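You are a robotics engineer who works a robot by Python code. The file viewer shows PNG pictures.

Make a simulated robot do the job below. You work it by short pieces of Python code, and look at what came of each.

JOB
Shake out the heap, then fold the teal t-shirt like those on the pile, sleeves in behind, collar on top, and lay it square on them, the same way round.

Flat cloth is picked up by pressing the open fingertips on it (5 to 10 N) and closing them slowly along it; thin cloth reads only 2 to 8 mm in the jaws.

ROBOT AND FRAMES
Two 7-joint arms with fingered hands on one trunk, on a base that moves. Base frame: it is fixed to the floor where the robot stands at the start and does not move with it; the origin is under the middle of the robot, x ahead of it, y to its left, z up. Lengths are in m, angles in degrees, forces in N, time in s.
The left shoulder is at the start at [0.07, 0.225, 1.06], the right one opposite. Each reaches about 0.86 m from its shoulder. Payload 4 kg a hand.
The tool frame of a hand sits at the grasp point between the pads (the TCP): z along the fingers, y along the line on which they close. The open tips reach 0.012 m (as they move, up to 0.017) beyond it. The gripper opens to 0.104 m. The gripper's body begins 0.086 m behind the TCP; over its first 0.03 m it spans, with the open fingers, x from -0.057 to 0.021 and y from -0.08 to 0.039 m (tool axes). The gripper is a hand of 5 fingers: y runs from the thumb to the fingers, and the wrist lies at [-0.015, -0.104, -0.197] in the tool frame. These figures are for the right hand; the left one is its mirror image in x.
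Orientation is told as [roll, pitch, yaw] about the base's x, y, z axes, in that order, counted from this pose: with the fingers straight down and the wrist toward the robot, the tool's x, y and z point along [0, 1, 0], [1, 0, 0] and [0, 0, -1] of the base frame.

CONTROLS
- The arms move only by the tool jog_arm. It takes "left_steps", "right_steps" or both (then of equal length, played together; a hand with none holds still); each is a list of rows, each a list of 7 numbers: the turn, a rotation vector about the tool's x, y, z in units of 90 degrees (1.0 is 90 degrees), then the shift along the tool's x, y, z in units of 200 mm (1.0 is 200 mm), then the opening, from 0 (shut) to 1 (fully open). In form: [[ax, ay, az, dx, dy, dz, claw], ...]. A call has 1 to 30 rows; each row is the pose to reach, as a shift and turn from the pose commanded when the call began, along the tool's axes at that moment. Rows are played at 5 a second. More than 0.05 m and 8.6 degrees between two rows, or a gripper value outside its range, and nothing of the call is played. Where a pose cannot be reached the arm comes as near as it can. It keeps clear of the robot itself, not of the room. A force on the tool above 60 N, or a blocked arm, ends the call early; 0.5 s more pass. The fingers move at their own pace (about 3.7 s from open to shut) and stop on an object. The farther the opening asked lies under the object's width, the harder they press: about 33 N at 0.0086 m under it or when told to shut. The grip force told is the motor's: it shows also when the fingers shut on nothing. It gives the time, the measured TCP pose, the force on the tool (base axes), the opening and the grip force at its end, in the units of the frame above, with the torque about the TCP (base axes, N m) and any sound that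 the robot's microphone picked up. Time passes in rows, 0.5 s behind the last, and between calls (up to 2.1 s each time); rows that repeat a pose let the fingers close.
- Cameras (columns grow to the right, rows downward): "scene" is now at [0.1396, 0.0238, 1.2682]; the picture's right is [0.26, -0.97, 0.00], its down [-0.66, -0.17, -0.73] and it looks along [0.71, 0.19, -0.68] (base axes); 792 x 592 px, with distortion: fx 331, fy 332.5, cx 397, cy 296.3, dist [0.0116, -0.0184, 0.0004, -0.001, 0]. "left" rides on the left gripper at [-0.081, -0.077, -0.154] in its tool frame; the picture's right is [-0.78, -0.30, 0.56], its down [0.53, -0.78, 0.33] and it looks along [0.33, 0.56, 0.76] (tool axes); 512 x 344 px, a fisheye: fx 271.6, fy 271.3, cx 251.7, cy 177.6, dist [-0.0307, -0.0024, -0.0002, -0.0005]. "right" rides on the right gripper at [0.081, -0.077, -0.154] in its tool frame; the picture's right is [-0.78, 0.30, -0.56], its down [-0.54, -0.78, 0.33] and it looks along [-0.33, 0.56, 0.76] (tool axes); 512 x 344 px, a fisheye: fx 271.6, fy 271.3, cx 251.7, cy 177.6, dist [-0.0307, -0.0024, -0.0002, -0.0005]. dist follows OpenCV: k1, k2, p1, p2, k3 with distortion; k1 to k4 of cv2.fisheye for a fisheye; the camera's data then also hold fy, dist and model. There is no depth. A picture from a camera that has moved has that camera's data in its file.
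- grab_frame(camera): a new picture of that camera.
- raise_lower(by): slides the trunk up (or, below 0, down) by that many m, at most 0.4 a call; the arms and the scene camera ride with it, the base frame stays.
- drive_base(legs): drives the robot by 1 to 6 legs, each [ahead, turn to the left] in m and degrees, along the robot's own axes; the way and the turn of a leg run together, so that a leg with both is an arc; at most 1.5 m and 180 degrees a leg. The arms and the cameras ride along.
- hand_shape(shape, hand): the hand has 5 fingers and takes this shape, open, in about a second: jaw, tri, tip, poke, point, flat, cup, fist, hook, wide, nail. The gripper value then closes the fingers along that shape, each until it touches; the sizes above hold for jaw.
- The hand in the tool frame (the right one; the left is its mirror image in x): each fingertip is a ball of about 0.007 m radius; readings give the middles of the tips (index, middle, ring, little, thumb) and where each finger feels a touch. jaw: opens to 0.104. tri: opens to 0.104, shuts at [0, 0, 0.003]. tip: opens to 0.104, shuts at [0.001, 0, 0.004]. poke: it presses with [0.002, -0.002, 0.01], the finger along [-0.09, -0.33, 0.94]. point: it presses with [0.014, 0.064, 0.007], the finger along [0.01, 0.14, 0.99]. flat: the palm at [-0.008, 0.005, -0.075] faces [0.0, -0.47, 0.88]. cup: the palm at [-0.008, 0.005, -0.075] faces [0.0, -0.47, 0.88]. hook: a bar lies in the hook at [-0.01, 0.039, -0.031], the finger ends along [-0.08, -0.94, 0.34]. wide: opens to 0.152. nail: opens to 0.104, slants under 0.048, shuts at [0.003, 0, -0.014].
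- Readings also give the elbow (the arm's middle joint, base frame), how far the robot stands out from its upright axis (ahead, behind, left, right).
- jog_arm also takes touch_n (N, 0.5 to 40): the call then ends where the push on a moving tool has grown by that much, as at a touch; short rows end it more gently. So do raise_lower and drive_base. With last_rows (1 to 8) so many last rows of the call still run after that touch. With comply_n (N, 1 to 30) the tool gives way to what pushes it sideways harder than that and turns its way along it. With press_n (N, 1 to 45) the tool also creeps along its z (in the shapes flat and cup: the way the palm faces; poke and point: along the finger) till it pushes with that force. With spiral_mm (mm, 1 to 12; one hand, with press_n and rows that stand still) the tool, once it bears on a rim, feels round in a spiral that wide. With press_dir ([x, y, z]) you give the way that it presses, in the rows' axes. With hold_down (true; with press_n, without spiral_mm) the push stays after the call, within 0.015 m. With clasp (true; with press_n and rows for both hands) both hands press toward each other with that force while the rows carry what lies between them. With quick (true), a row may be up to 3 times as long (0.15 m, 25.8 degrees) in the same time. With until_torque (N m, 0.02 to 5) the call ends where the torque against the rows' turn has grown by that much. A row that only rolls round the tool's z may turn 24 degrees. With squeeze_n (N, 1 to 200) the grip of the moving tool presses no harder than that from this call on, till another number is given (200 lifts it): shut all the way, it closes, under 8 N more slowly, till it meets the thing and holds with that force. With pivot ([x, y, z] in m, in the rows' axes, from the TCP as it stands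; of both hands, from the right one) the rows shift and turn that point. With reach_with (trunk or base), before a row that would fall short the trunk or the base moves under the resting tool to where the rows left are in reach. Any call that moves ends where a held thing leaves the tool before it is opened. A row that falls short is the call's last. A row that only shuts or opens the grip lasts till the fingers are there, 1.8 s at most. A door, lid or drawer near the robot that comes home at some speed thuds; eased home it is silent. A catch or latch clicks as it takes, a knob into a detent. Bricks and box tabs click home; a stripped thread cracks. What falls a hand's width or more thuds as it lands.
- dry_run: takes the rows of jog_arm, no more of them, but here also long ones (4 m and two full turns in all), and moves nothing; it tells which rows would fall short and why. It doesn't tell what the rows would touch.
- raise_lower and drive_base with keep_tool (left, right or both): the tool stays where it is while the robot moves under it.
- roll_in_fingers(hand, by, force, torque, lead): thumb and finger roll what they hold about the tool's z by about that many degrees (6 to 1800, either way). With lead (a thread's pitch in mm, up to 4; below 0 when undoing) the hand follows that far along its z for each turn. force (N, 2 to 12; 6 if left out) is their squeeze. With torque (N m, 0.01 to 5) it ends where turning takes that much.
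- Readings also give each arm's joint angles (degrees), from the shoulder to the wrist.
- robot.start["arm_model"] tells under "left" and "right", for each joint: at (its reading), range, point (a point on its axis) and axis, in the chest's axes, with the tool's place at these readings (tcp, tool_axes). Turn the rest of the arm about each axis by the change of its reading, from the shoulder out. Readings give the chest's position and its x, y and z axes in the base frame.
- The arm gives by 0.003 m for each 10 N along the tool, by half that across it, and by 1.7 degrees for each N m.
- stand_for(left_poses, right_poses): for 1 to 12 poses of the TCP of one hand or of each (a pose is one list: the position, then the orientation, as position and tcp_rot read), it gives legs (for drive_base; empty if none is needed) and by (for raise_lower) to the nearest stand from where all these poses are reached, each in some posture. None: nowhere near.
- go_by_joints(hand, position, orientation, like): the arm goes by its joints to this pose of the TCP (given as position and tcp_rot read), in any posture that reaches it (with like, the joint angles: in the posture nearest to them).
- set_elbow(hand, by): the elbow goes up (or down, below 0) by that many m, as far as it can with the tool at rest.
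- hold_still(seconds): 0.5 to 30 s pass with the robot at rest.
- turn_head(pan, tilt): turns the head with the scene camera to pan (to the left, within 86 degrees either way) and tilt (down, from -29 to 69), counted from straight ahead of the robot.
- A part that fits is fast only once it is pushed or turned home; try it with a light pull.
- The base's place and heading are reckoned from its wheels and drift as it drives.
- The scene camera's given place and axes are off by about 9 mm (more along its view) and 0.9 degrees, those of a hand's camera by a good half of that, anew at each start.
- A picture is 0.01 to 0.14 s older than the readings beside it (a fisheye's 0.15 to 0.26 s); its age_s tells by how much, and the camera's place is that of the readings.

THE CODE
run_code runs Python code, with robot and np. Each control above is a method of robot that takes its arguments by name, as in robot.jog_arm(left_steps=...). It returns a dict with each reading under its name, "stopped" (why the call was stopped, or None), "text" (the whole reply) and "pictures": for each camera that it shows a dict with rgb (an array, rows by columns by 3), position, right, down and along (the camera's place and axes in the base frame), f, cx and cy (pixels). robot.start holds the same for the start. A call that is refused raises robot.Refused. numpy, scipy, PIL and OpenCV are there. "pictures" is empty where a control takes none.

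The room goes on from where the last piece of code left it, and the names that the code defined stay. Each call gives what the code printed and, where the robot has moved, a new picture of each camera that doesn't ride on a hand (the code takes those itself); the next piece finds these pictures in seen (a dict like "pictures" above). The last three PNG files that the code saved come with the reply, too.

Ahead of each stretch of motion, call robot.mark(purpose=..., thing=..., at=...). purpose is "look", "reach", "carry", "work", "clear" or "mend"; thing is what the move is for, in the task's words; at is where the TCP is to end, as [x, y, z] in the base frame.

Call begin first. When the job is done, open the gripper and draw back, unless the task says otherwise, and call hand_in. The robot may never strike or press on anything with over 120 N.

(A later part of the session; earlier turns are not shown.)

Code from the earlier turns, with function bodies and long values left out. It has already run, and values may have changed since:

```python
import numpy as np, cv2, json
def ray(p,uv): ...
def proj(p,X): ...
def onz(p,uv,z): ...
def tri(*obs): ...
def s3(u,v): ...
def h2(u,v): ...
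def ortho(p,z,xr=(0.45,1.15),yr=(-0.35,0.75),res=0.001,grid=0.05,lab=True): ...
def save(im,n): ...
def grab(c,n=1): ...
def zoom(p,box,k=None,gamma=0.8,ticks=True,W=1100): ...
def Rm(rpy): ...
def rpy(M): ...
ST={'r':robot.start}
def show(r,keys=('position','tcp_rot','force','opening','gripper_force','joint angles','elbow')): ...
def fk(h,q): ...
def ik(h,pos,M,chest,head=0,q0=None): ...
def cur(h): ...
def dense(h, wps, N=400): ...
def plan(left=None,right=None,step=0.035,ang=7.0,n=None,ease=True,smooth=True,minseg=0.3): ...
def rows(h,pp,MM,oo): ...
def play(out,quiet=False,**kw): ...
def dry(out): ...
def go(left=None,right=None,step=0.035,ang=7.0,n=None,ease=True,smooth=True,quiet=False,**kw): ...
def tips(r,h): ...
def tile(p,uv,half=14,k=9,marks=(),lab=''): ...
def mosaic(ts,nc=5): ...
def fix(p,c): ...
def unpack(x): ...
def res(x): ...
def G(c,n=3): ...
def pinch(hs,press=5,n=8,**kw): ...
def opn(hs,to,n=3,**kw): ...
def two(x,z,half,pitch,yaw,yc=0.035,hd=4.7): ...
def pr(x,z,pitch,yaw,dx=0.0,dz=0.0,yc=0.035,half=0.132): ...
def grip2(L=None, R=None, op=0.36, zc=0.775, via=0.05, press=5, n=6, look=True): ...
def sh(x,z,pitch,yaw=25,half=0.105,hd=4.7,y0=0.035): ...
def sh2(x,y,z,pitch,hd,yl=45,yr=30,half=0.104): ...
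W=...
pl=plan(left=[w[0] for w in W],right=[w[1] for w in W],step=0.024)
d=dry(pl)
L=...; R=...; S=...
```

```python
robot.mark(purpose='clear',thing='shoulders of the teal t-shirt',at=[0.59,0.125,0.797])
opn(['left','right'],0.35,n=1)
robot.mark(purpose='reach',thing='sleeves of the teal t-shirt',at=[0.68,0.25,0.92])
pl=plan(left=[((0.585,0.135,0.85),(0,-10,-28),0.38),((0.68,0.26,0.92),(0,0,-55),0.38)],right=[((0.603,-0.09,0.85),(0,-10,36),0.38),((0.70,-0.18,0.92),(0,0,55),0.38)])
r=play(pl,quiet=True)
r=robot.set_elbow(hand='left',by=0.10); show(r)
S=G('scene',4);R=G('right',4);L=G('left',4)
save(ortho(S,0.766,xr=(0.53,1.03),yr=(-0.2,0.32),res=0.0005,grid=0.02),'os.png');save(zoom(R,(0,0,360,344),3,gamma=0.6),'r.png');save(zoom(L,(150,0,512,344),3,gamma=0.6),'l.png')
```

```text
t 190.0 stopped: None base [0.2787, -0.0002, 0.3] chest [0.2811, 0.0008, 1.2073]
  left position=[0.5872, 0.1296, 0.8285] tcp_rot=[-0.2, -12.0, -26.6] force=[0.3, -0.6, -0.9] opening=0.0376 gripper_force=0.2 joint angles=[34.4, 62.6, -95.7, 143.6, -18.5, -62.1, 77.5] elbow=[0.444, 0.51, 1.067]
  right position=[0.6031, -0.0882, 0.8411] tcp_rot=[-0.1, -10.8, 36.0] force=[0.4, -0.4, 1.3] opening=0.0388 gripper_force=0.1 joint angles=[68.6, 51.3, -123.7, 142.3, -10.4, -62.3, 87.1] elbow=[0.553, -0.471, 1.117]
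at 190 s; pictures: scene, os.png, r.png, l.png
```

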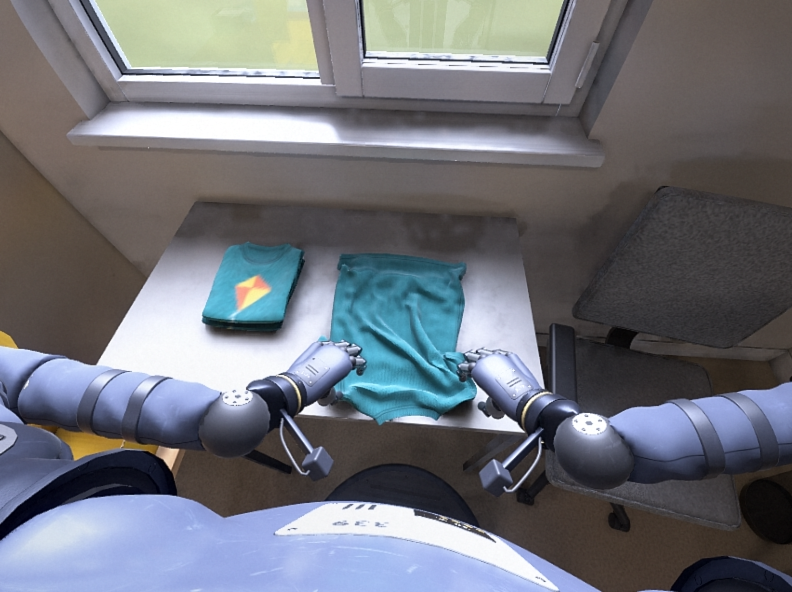

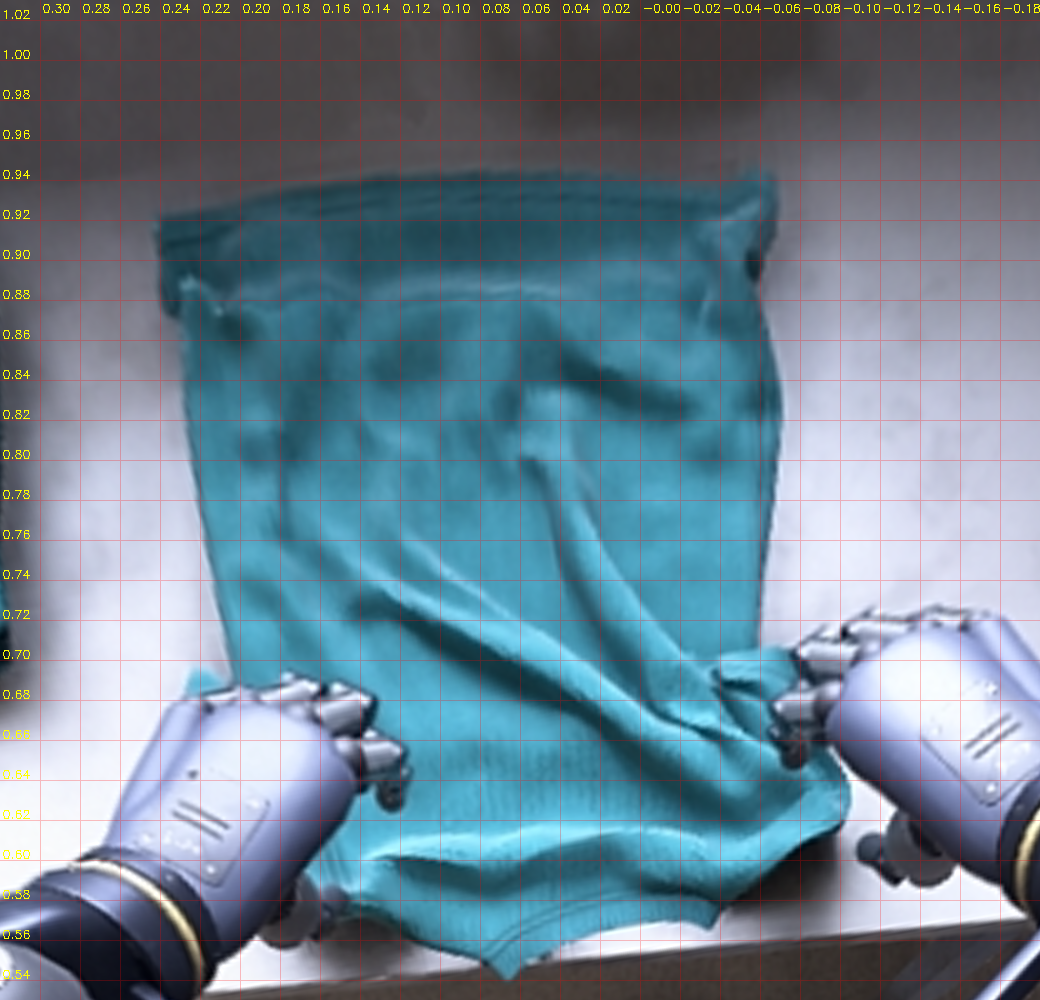

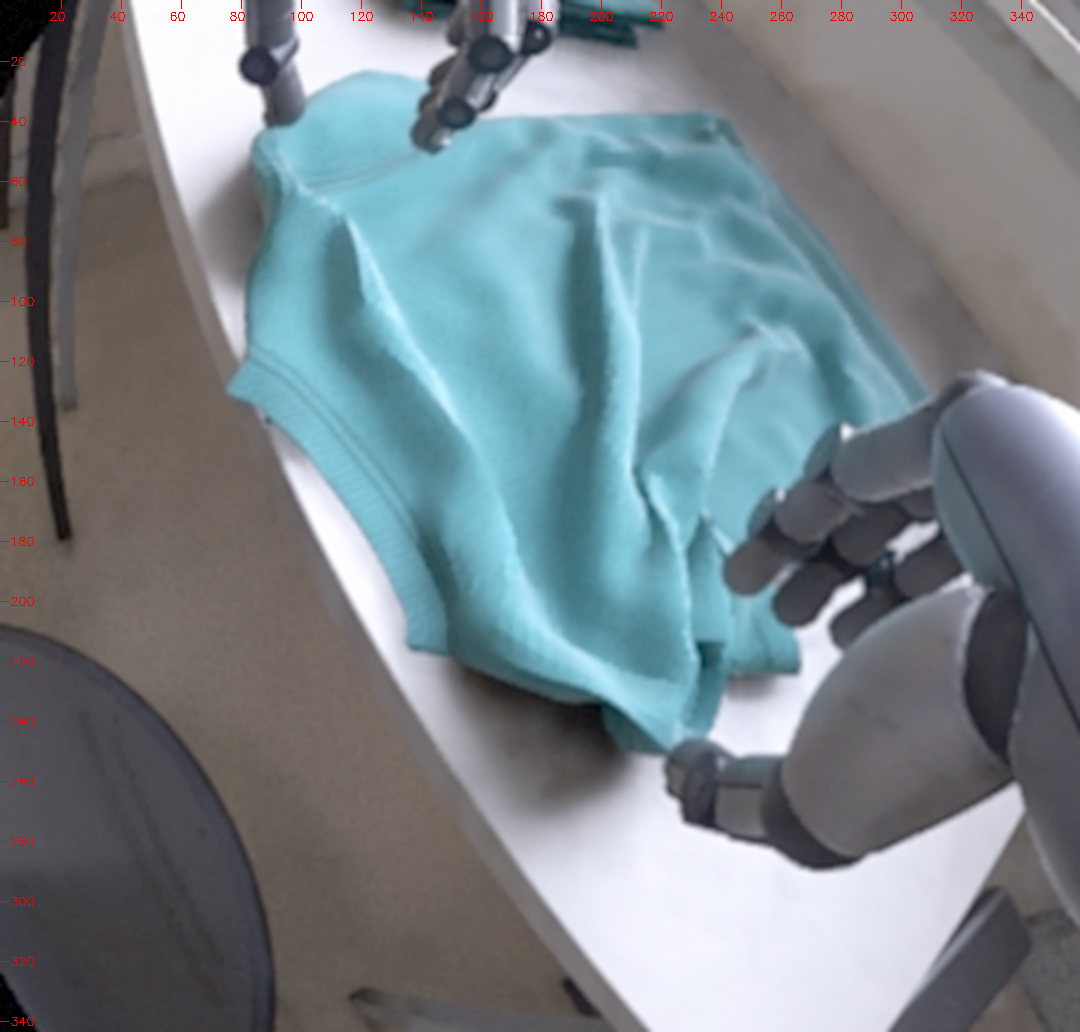

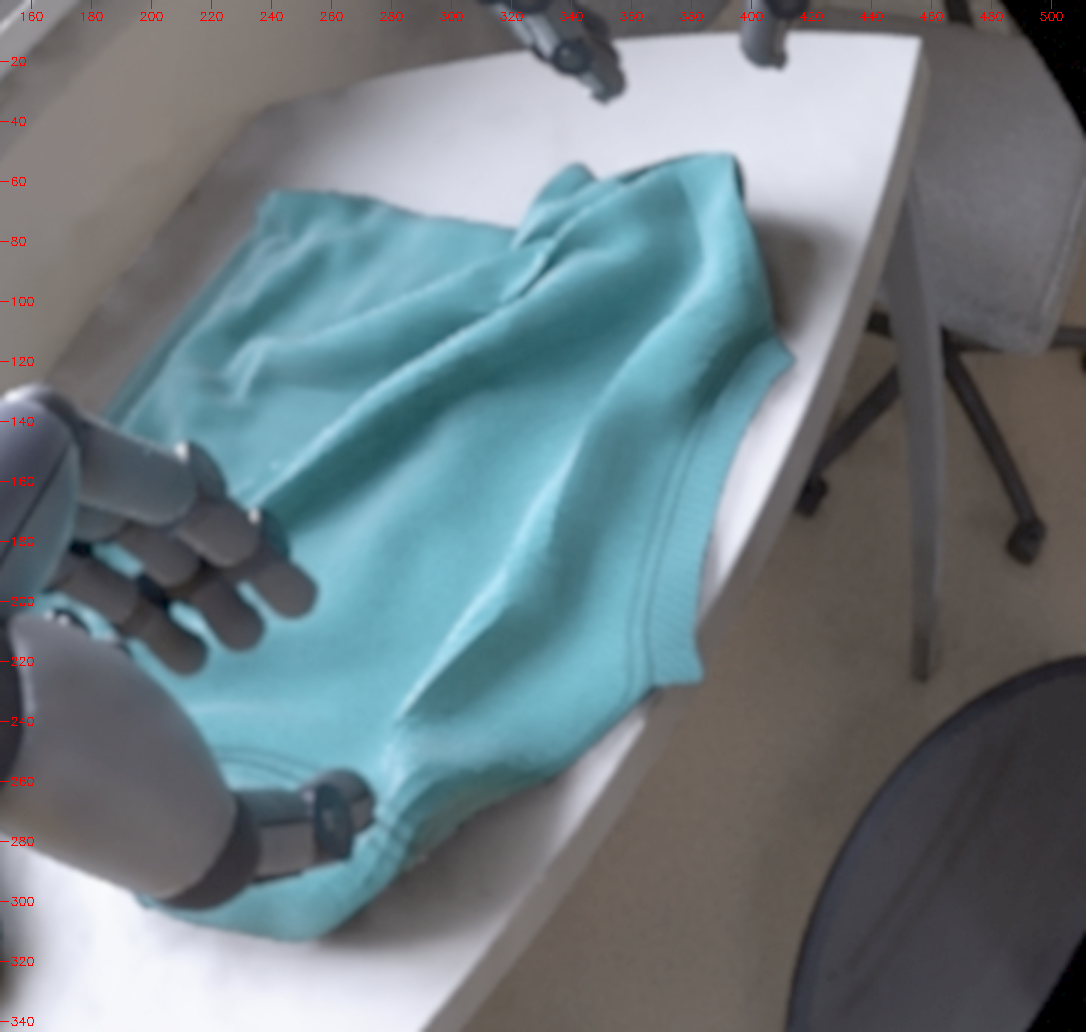

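```python
_play=play
def play(out,quiet=False,**kw):
    r=_play(out,quiet=quiet,**kw)
    if quiet:
        if r['stopped'] and 'touch_n' not in kw: print('STOPPED',r['stopped'])
        if 'touch_n' not in kw and 'press_n' not in kw:
            for h,v in out.items():
                e=np.linalg.norm(np.array(r[h+'_position'])-v[0][-1])
                if e>0.006: print('SHORT',h,round(e,3))
    return r
pl=plan(left=[((0.63,0.18,0.86),(0,0,-45),0.38),((0.67,0.27,0.91),(0,0,-65),0.38)],right=[((0.64,-0.12,0.87),(0,0,50),0.38),((0.69,-0.18,0.91),(0,0,70),0.38)])
d=dry(pl); r=play(pl)
S=G('scene',4);R=G('right',4);L=G('left',4)
save(ortho(S,0.766,xr=(0.53,1.03),yr=(-0.2,0.32),res=0.0005,grid=0.02),'os.png');save(zoom(R,(60,0,400,270),3,gamma=0.7),'r.png');save(zoom(L,(120,0,460,270),3,gamma=0.7),'l.png')
```

```text
dry 8 rows: every row is in reach
left fingertips at the last pose, as now bent (base frame): [[0.675, 0.244, 0.906], [0.691, 0.251, 0.906], [0.707, 0.257, 0.909], [0.72, 0.261, 0.922], [0.658, 0.294, 0.907]]
right fingertips at the last pose, as now bent (base frame): [[0.693, -0.153, 0.906], [0.709, -0.159, 0.906], [0.725, -0.164, 0.91], [0.74, -0.167, 0.922], [0.68, -0.205, 0.907]]
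t 192.6 stopped: None base [0.2787, -0.0002, 0.3] chest [0.2814, 0.0007, 1.2075]
  left position=[0.6694, 0.2692, 0.9098] tcp_rot=[0.0, 0.2, -65.1] force=[0.0, -2.3, 0.2] opening=0.0382 gripper_force=0.1 joint angles=[77.2, 83.9, -96.6, 123.7, 98.7, -42.3, -35.1] elbow=[0.403, 0.552, 1.193]
  right position=[0.689, -0.1794, 0.9099] tcp_rot=[0.0, -0.2, 70.0] force=[0.9, 0.9, -0.6] opening=0.0396 gripper_force=0.2 joint angles=[105.0, 64.7, -128.4, 124.0, 94.3, -30.0, -20.2] elbow=[0.506, -0.515, 1.236]
at 193 s; pictures: scene, os.png, r.png, l.png
```

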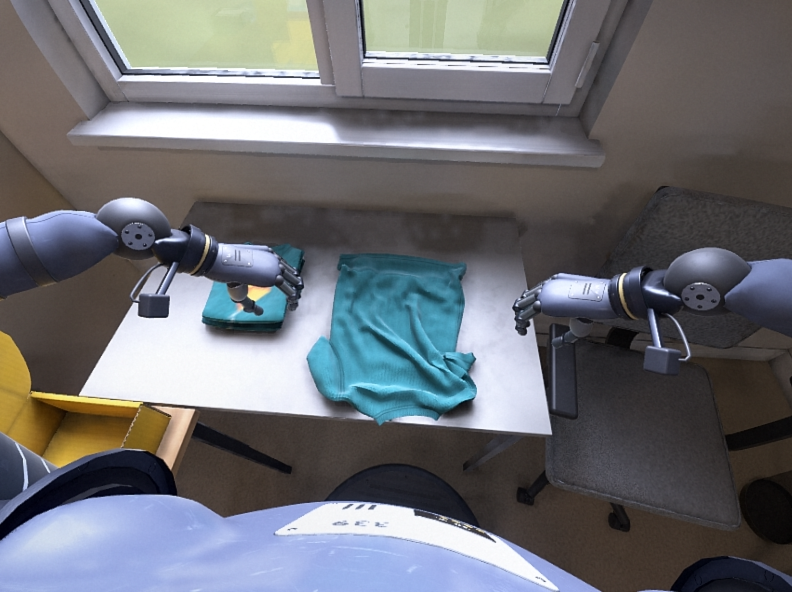

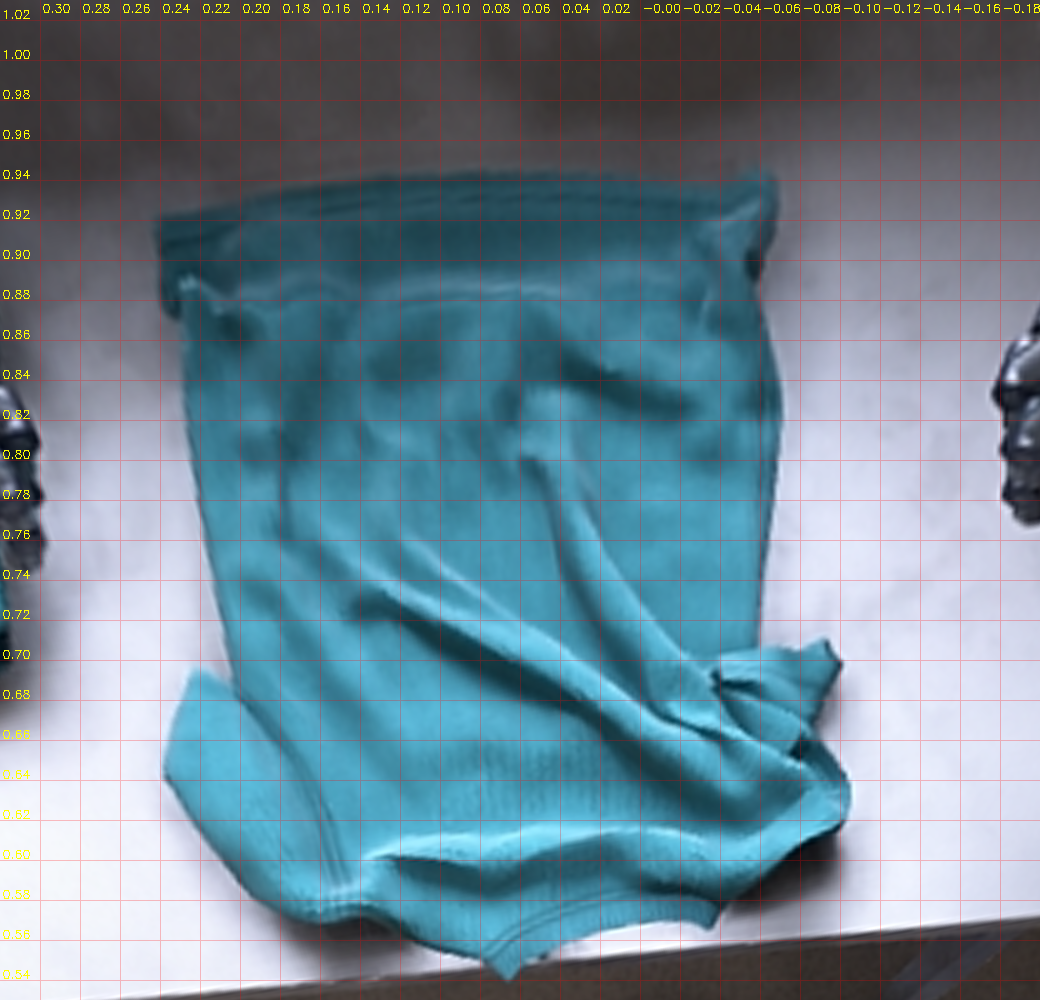

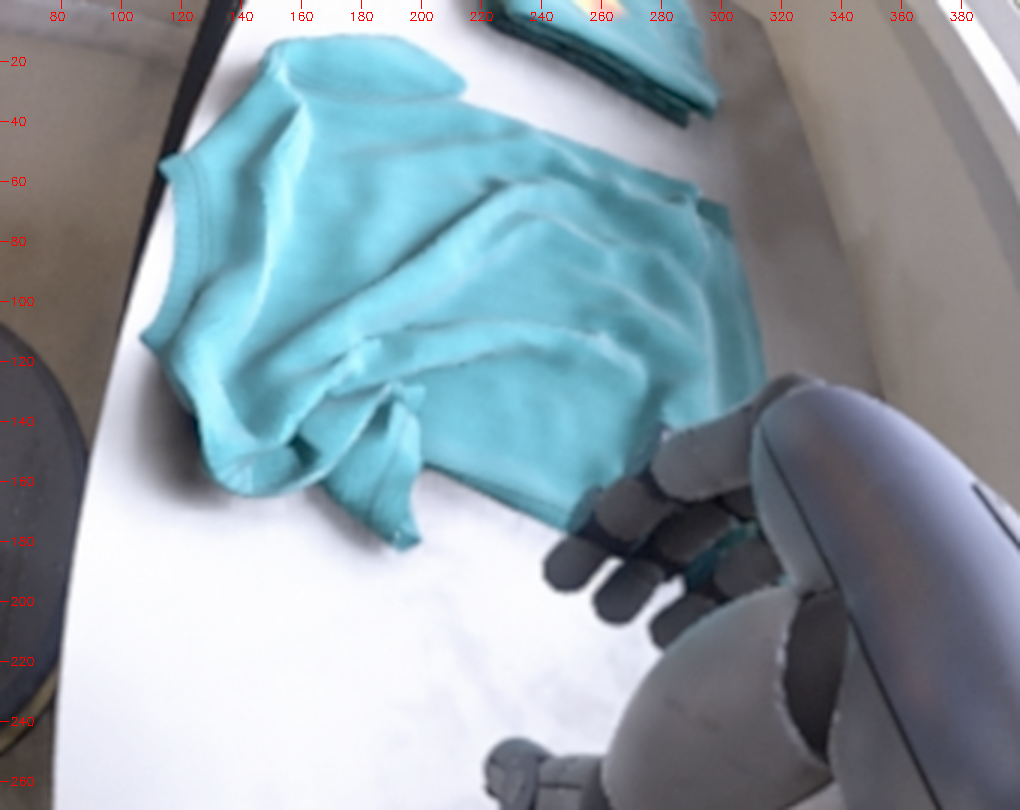

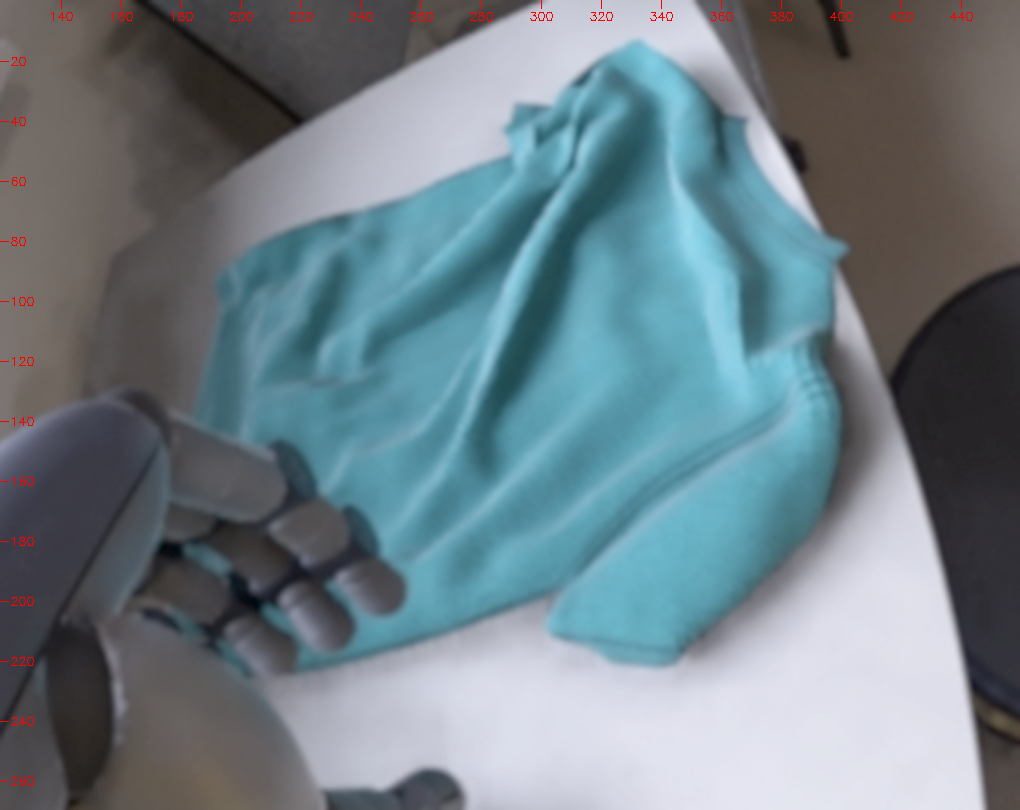

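```python
save(zoom(G('right',6),(105,100,225,200),9,gamma=0.9),'r.png'); save(zoom(G('scene',6),(420,330,490,410),12,gamma=0.9),'s.png')
print('R tip',tri((R,(199,181)),(L,(291,34))),tri((R,(191,183)),(S,(476,359))))
print('L low',tri((L,(302,209)),(R,(215,29))),'L fold',tri((L,(346,220)),(R,(188,12))))
```

```text
R tip (array([ 0.698 , -0.0987,  0.7792]), array([0.0021, 0.0021])) (array([ 0.693 , -0.1008,  0.7733]), array([0.0007, 0.0007]))
L low (array([0.6901, 0.2184, 0.7745]), array([0.0017, 0.0017])) L fold (array([0.632 , 0.2376, 0.7746]), array([0.006, 0.006]))
at 193 s; pictures: r.png, s.png
```

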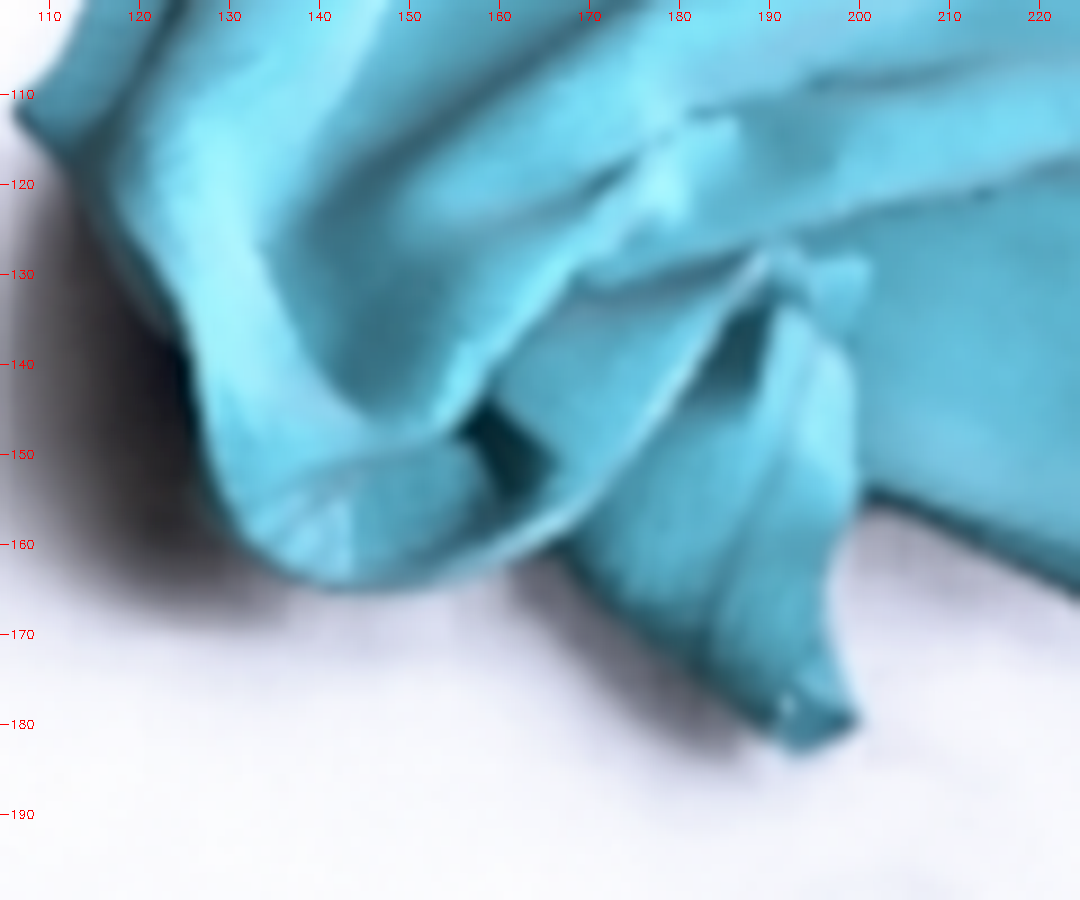

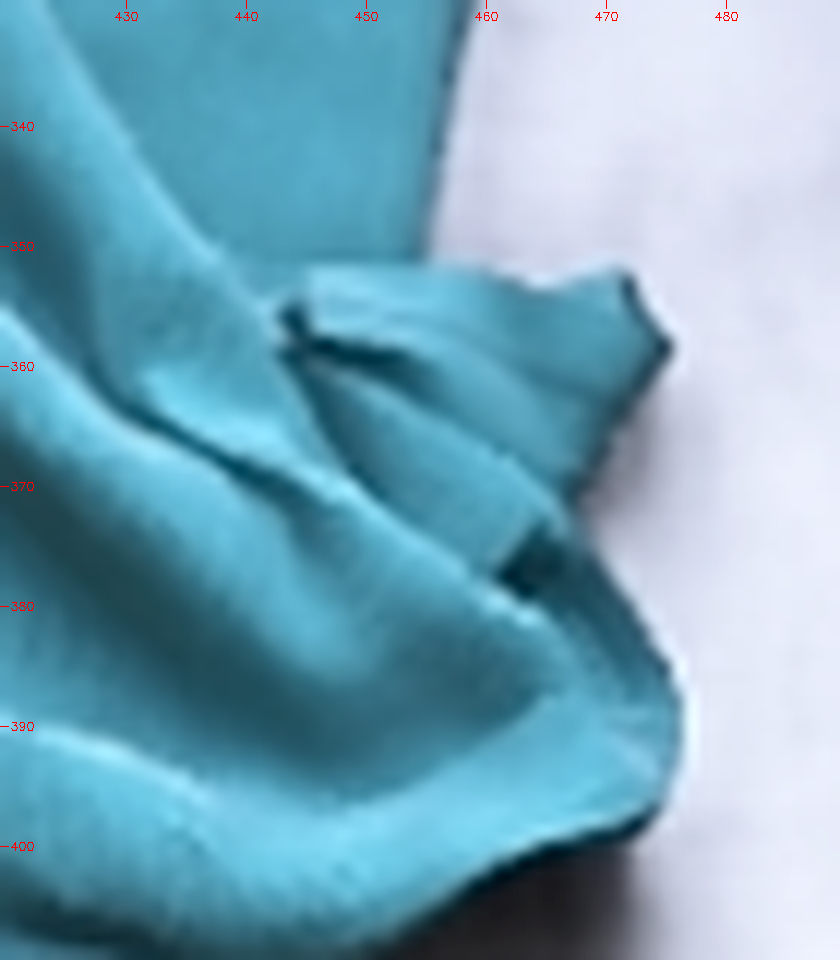

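```python
robot.mark(purpose='reach',thing='sleeves of the teal t-shirt',at=[0.673,0.224,0.775])
r=grip2((0.673,0.224,-105),(0.689,-0.099,103),op=0.35,via=0.06)
R=G('right',2);L=G('left',2)
save(np.hstack([zoom(L,(160,120,360,310),3,gamma=0.8),zoom(R,(150,120,350,310),3,gamma=0.8)]),'a.png')
robot.mark(purpose='work',thing='sleeves of the teal t-shirt',at=[0.673,0.224,0.775])
r=pinch(['left','right'],5,n=6)
R=G('right',2);L=G('left',2)
save(np.hstack([zoom(L,(160,120,360,310),3,gamma=0.8),zoom(R,(150,120,350,310),3,gamma=0.8)]),'b.png')
```

```text
left [0.673, 0.2235, 0.7741] [1.0, -0.2, 5.3]
right [0.6893, -0.0988, 0.7749] [1.8, -0.3, 4.8]
t 201.8 stopped: None base [0.2787, -0.0002, 0.3] chest [0.2806, 0.0008, 1.207]
  left position=[0.672, 0.224, 0.7737] tcp_rot=[-0.2, -0.3, -104.9] force=[0.3, -0.5, 4.3] opening=0.0048 gripper_force=32.7 joint angles=[63.9, 59.7, -99.1, 99.4, 113.1, -49.6, -84.5] elbow=[0.513, 0.501, 1.123]
  right position=[0.6883, -0.0992, 0.7724] tcp_rot=[0.1, 0.1, 102.9] force=[2.2, 0.6, 2.5] opening=0.0036 gripper_force=33.4 joint angles=[75.9, 41.4, -115.0, 99.4, 111.5, -34.6, -65.7] elbow=[0.602, -0.428, 1.136]
at 202 s; pictures: scene, a.png, b.png
```

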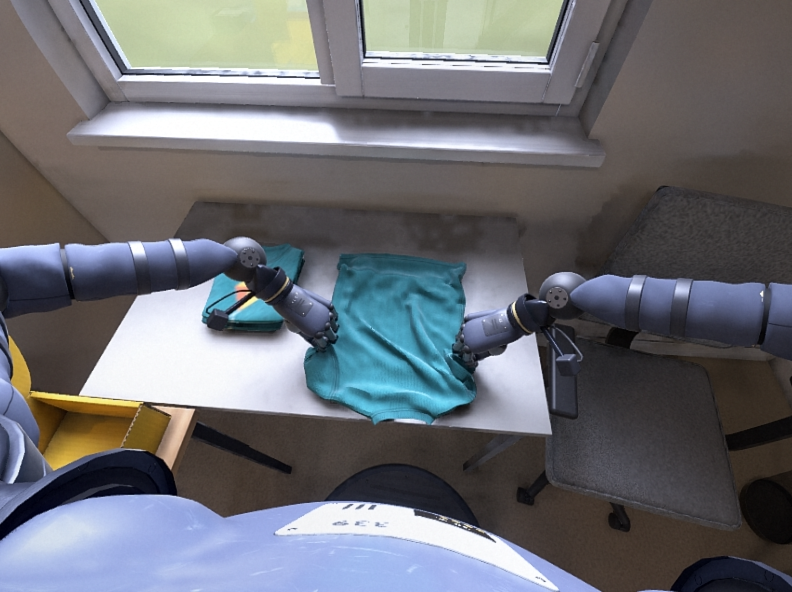

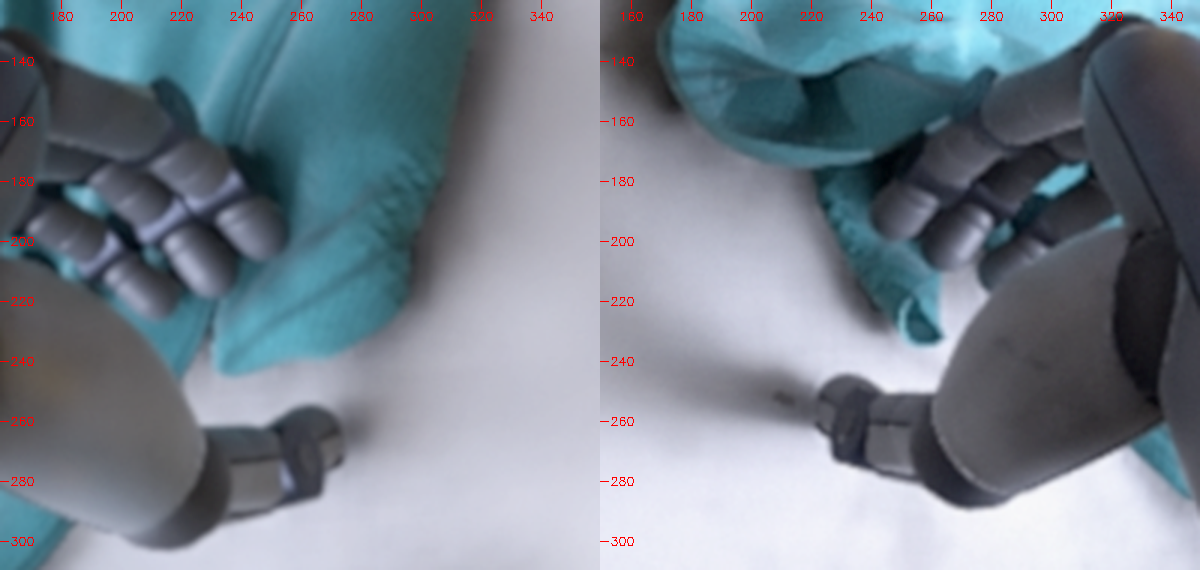

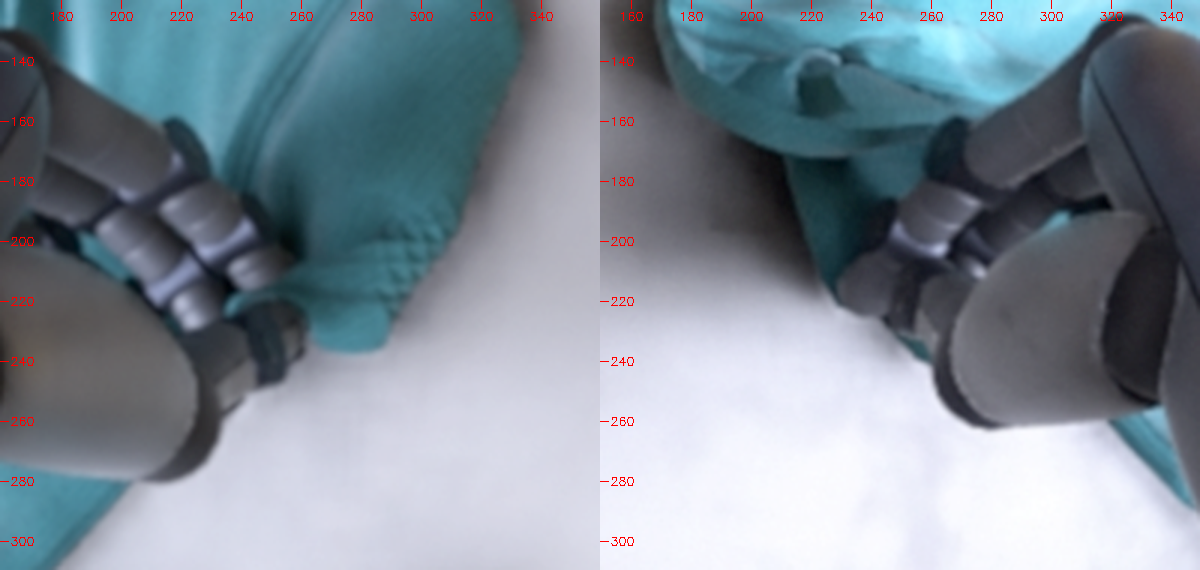

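```python
robot.mark(purpose='work',thing='teal t-shirt: pull the sleeves out flat',at=[0.692,0.236,0.80])
pl=plan(left=[((0.68,0.228,0.815),(0,0,-103),0),((0.69,0.236,0.825),(0,0,-100),0),((0.692,0.236,0.79),(0,0,-98),0)],right=[((0.695,-0.125,0.815),(0,0,98),0),((0.705,-0.172,0.825),(0,0,88),0),((0.705,-0.182,0.79),(0,0,80),0)],step=0.016,ang=4)
r=play(pl)
S=G('scene',4);R=G('right',4);L=G('left',4)
save(ortho(S,0.766,xr=(0.53,1.03),yr=(-0.2,0.32),res=0.0005,grid=0.02),'os.png');save(zoom(R,(60,0,400,300),3,gamma=0.8),'r.png');save(zoom(L,(120,0,460,300),3,gamma=0.8),'l.png')
```

```text
t 204.7 stopped: None base [0.2787, -0.0002, 0.3] chest [0.2815, 0.0007, 1.2072]
  left position=[0.6929, 0.2354, 0.7887] tcp_rot=[-0.1, 0.0, -98.4] force=[0.7, -3.0, 2.4] opening=0.0024 gripper_force=32.9 joint angles=[64.1, 61.6, -96.2, 98.9, 113.1, -49.2, -79.9] elbow=[0.506, 0.507, 1.129]
  right position=[0.7059, -0.1813, 0.7896] tcp_rot=[0.0, -0.1, 80.1] force=[0.4, 2.6, 0.6] opening=0.0032 gripper_force=33.3 joint angles=[79.2, 56.6, -117.7, 105.6, 105.7, -26.2, -50.6] elbow=[0.544, -0.489, 1.161]
at 205 s; pictures: scene, os.png, r.png, l.png
```

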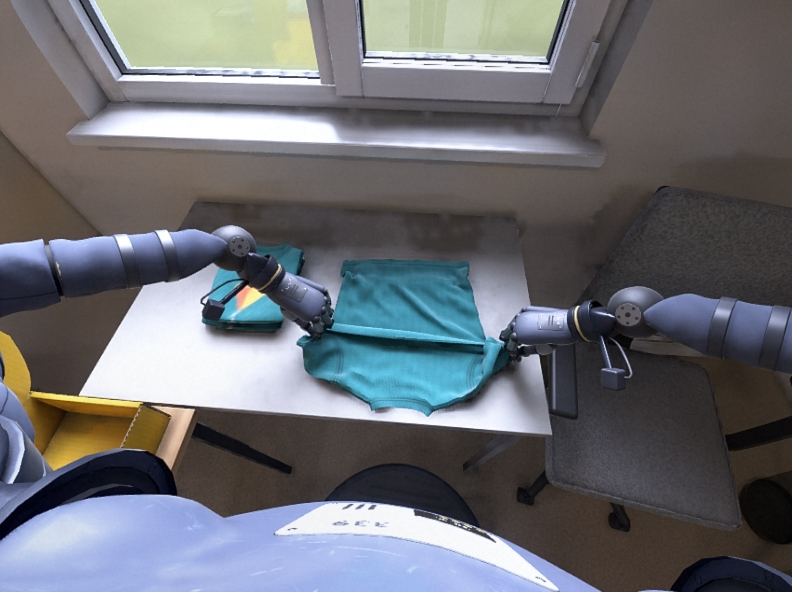

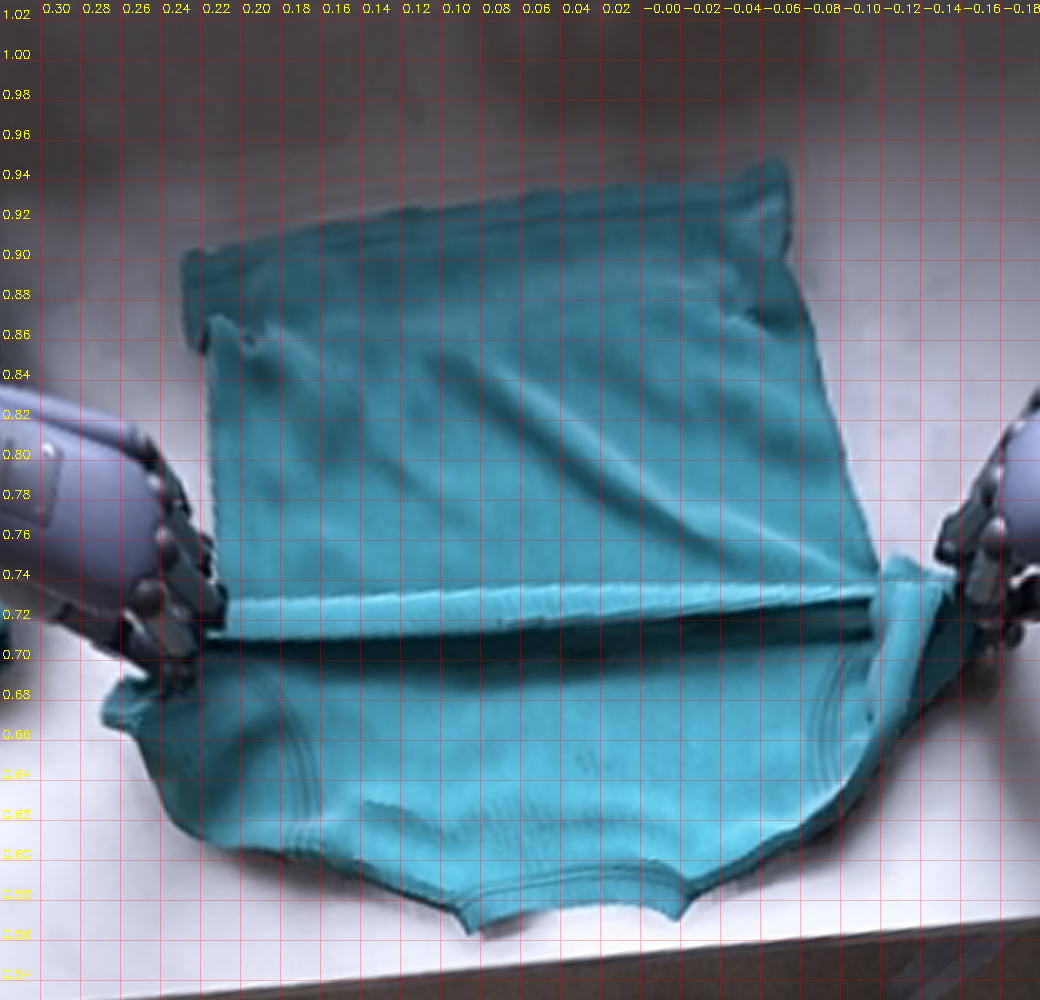

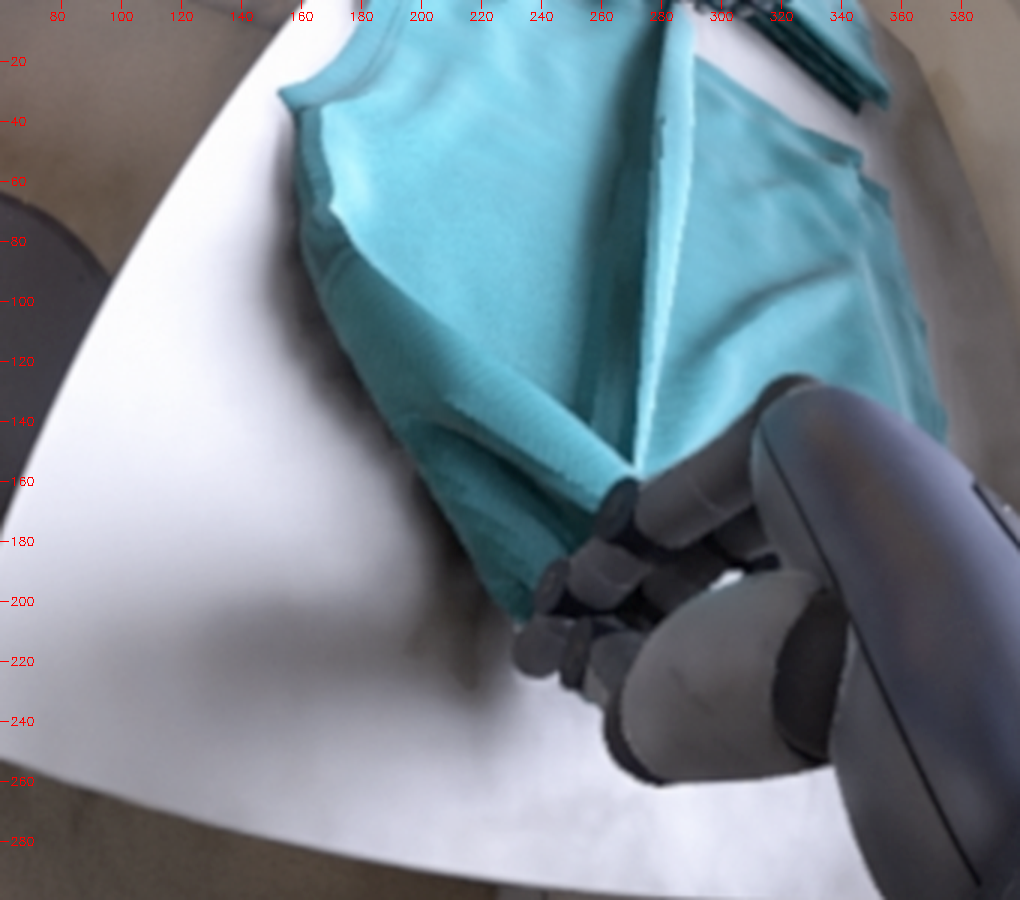

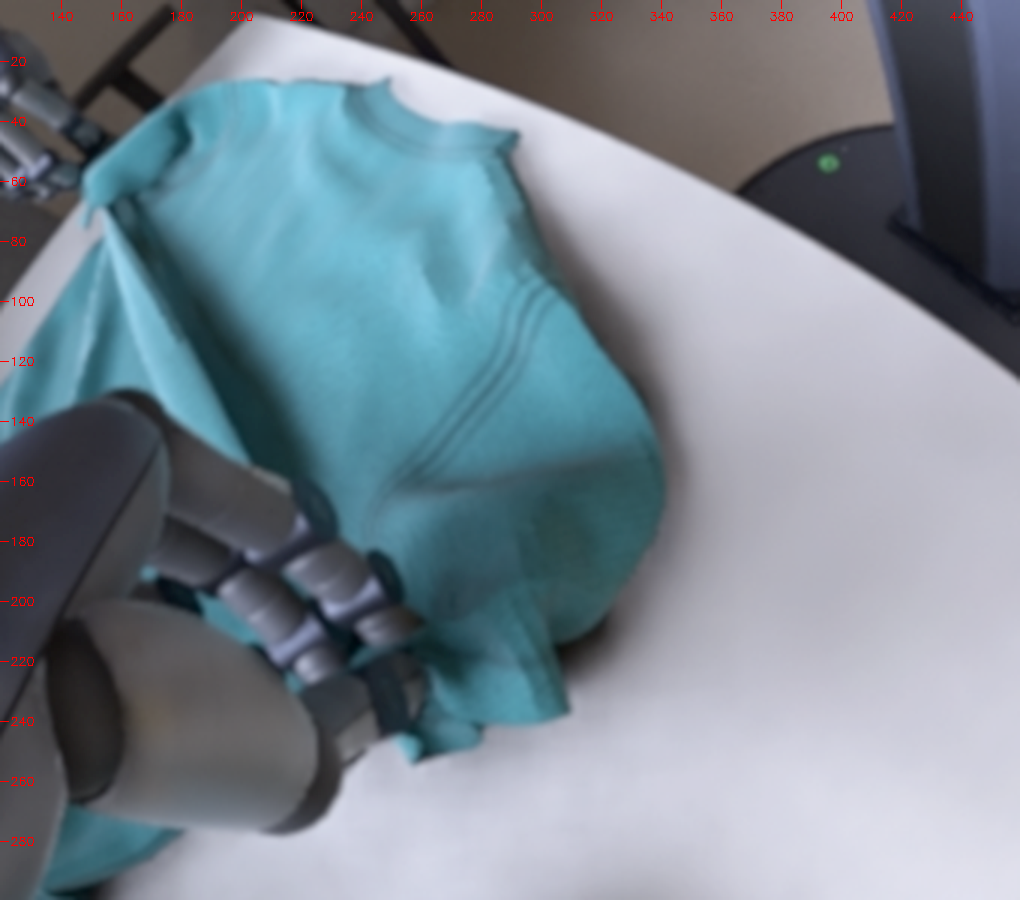

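```python
robot.mark(purpose='clear',thing='sleeves of the teal t-shirt',at=[0.693,0.235,0.79])
opn(['left','right'],0.3,n=1)
robot.mark(purpose='reach',thing='hem corners of the teal t-shirt',at=[0.85,0.24,0.90])
pl=plan(left=[((0.695,0.238,0.845),(0,0,-98),0.35),((0.82,0.245,0.90),(0,0,-75),0.36)],right=[((0.707,-0.184,0.845),(0,0,80),0.35),((0.85,-0.12,0.90),(0,0,75),0.36)])
d=dry(pl); r=play(pl)
S=G('scene',4);R=G('right',4);L=G('left',4)
save(ortho(S,0.766,xr=(0.53,1.03),yr=(-0.22,0.32),res=0.0005,grid=0.02),'os.png');save(zoom(R,(0,0,400,300),3,gamma=0.8),'r.png');save(zoom(L,(120,0,512,300),3,gamma=0.8),'l.png')
```

```text
dry 8 rows: every row is in reach
left fingertips at the last pose, as now bent (base frame): [[0.819, 0.223, 0.896], [0.836, 0.226, 0.897], [0.852, 0.231, 0.9], [0.866, 0.232, 0.912], [0.813, 0.269, 0.897]]
right fingertips at the last pose, as now bent (base frame): [[0.85, -0.096, 0.895], [0.866, -0.101, 0.895], [0.882, -0.105, 0.899], [0.897, -0.107, 0.911], [0.843, -0.143, 0.896]]
t 208.7 stopped: None base [0.2788, -0.0002, 0.3] chest [0.2812, 0.0007, 1.2071]
  left position=[0.8201, 0.2455, 0.9004] tcp_rot=[0.1, 0.1, -74.8] force=[0.4, -1.3, -0.7] opening=0.036 gripper_force=0.0 joint angles=[78.7, 57.3, -93.1, 88.8, 114.7, -52.7, -56.2] elbow=[0.541, 0.493, 1.168]
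  right position=[0.8505, -0.12, 0.8992] tcp_rot=[0.3, 0.0, 75.0] force=[2.6, 0.6, -0.6] opening=0.0352 gripper_force=0.1 joint angles=[88.9, 39.7, -108.0, 84.9, 117.9, -41.4, -45.3] elbow=[0.618, -0.42, 1.196]
at 209 s; pictures: scene, os.png, r.png, l.png
```

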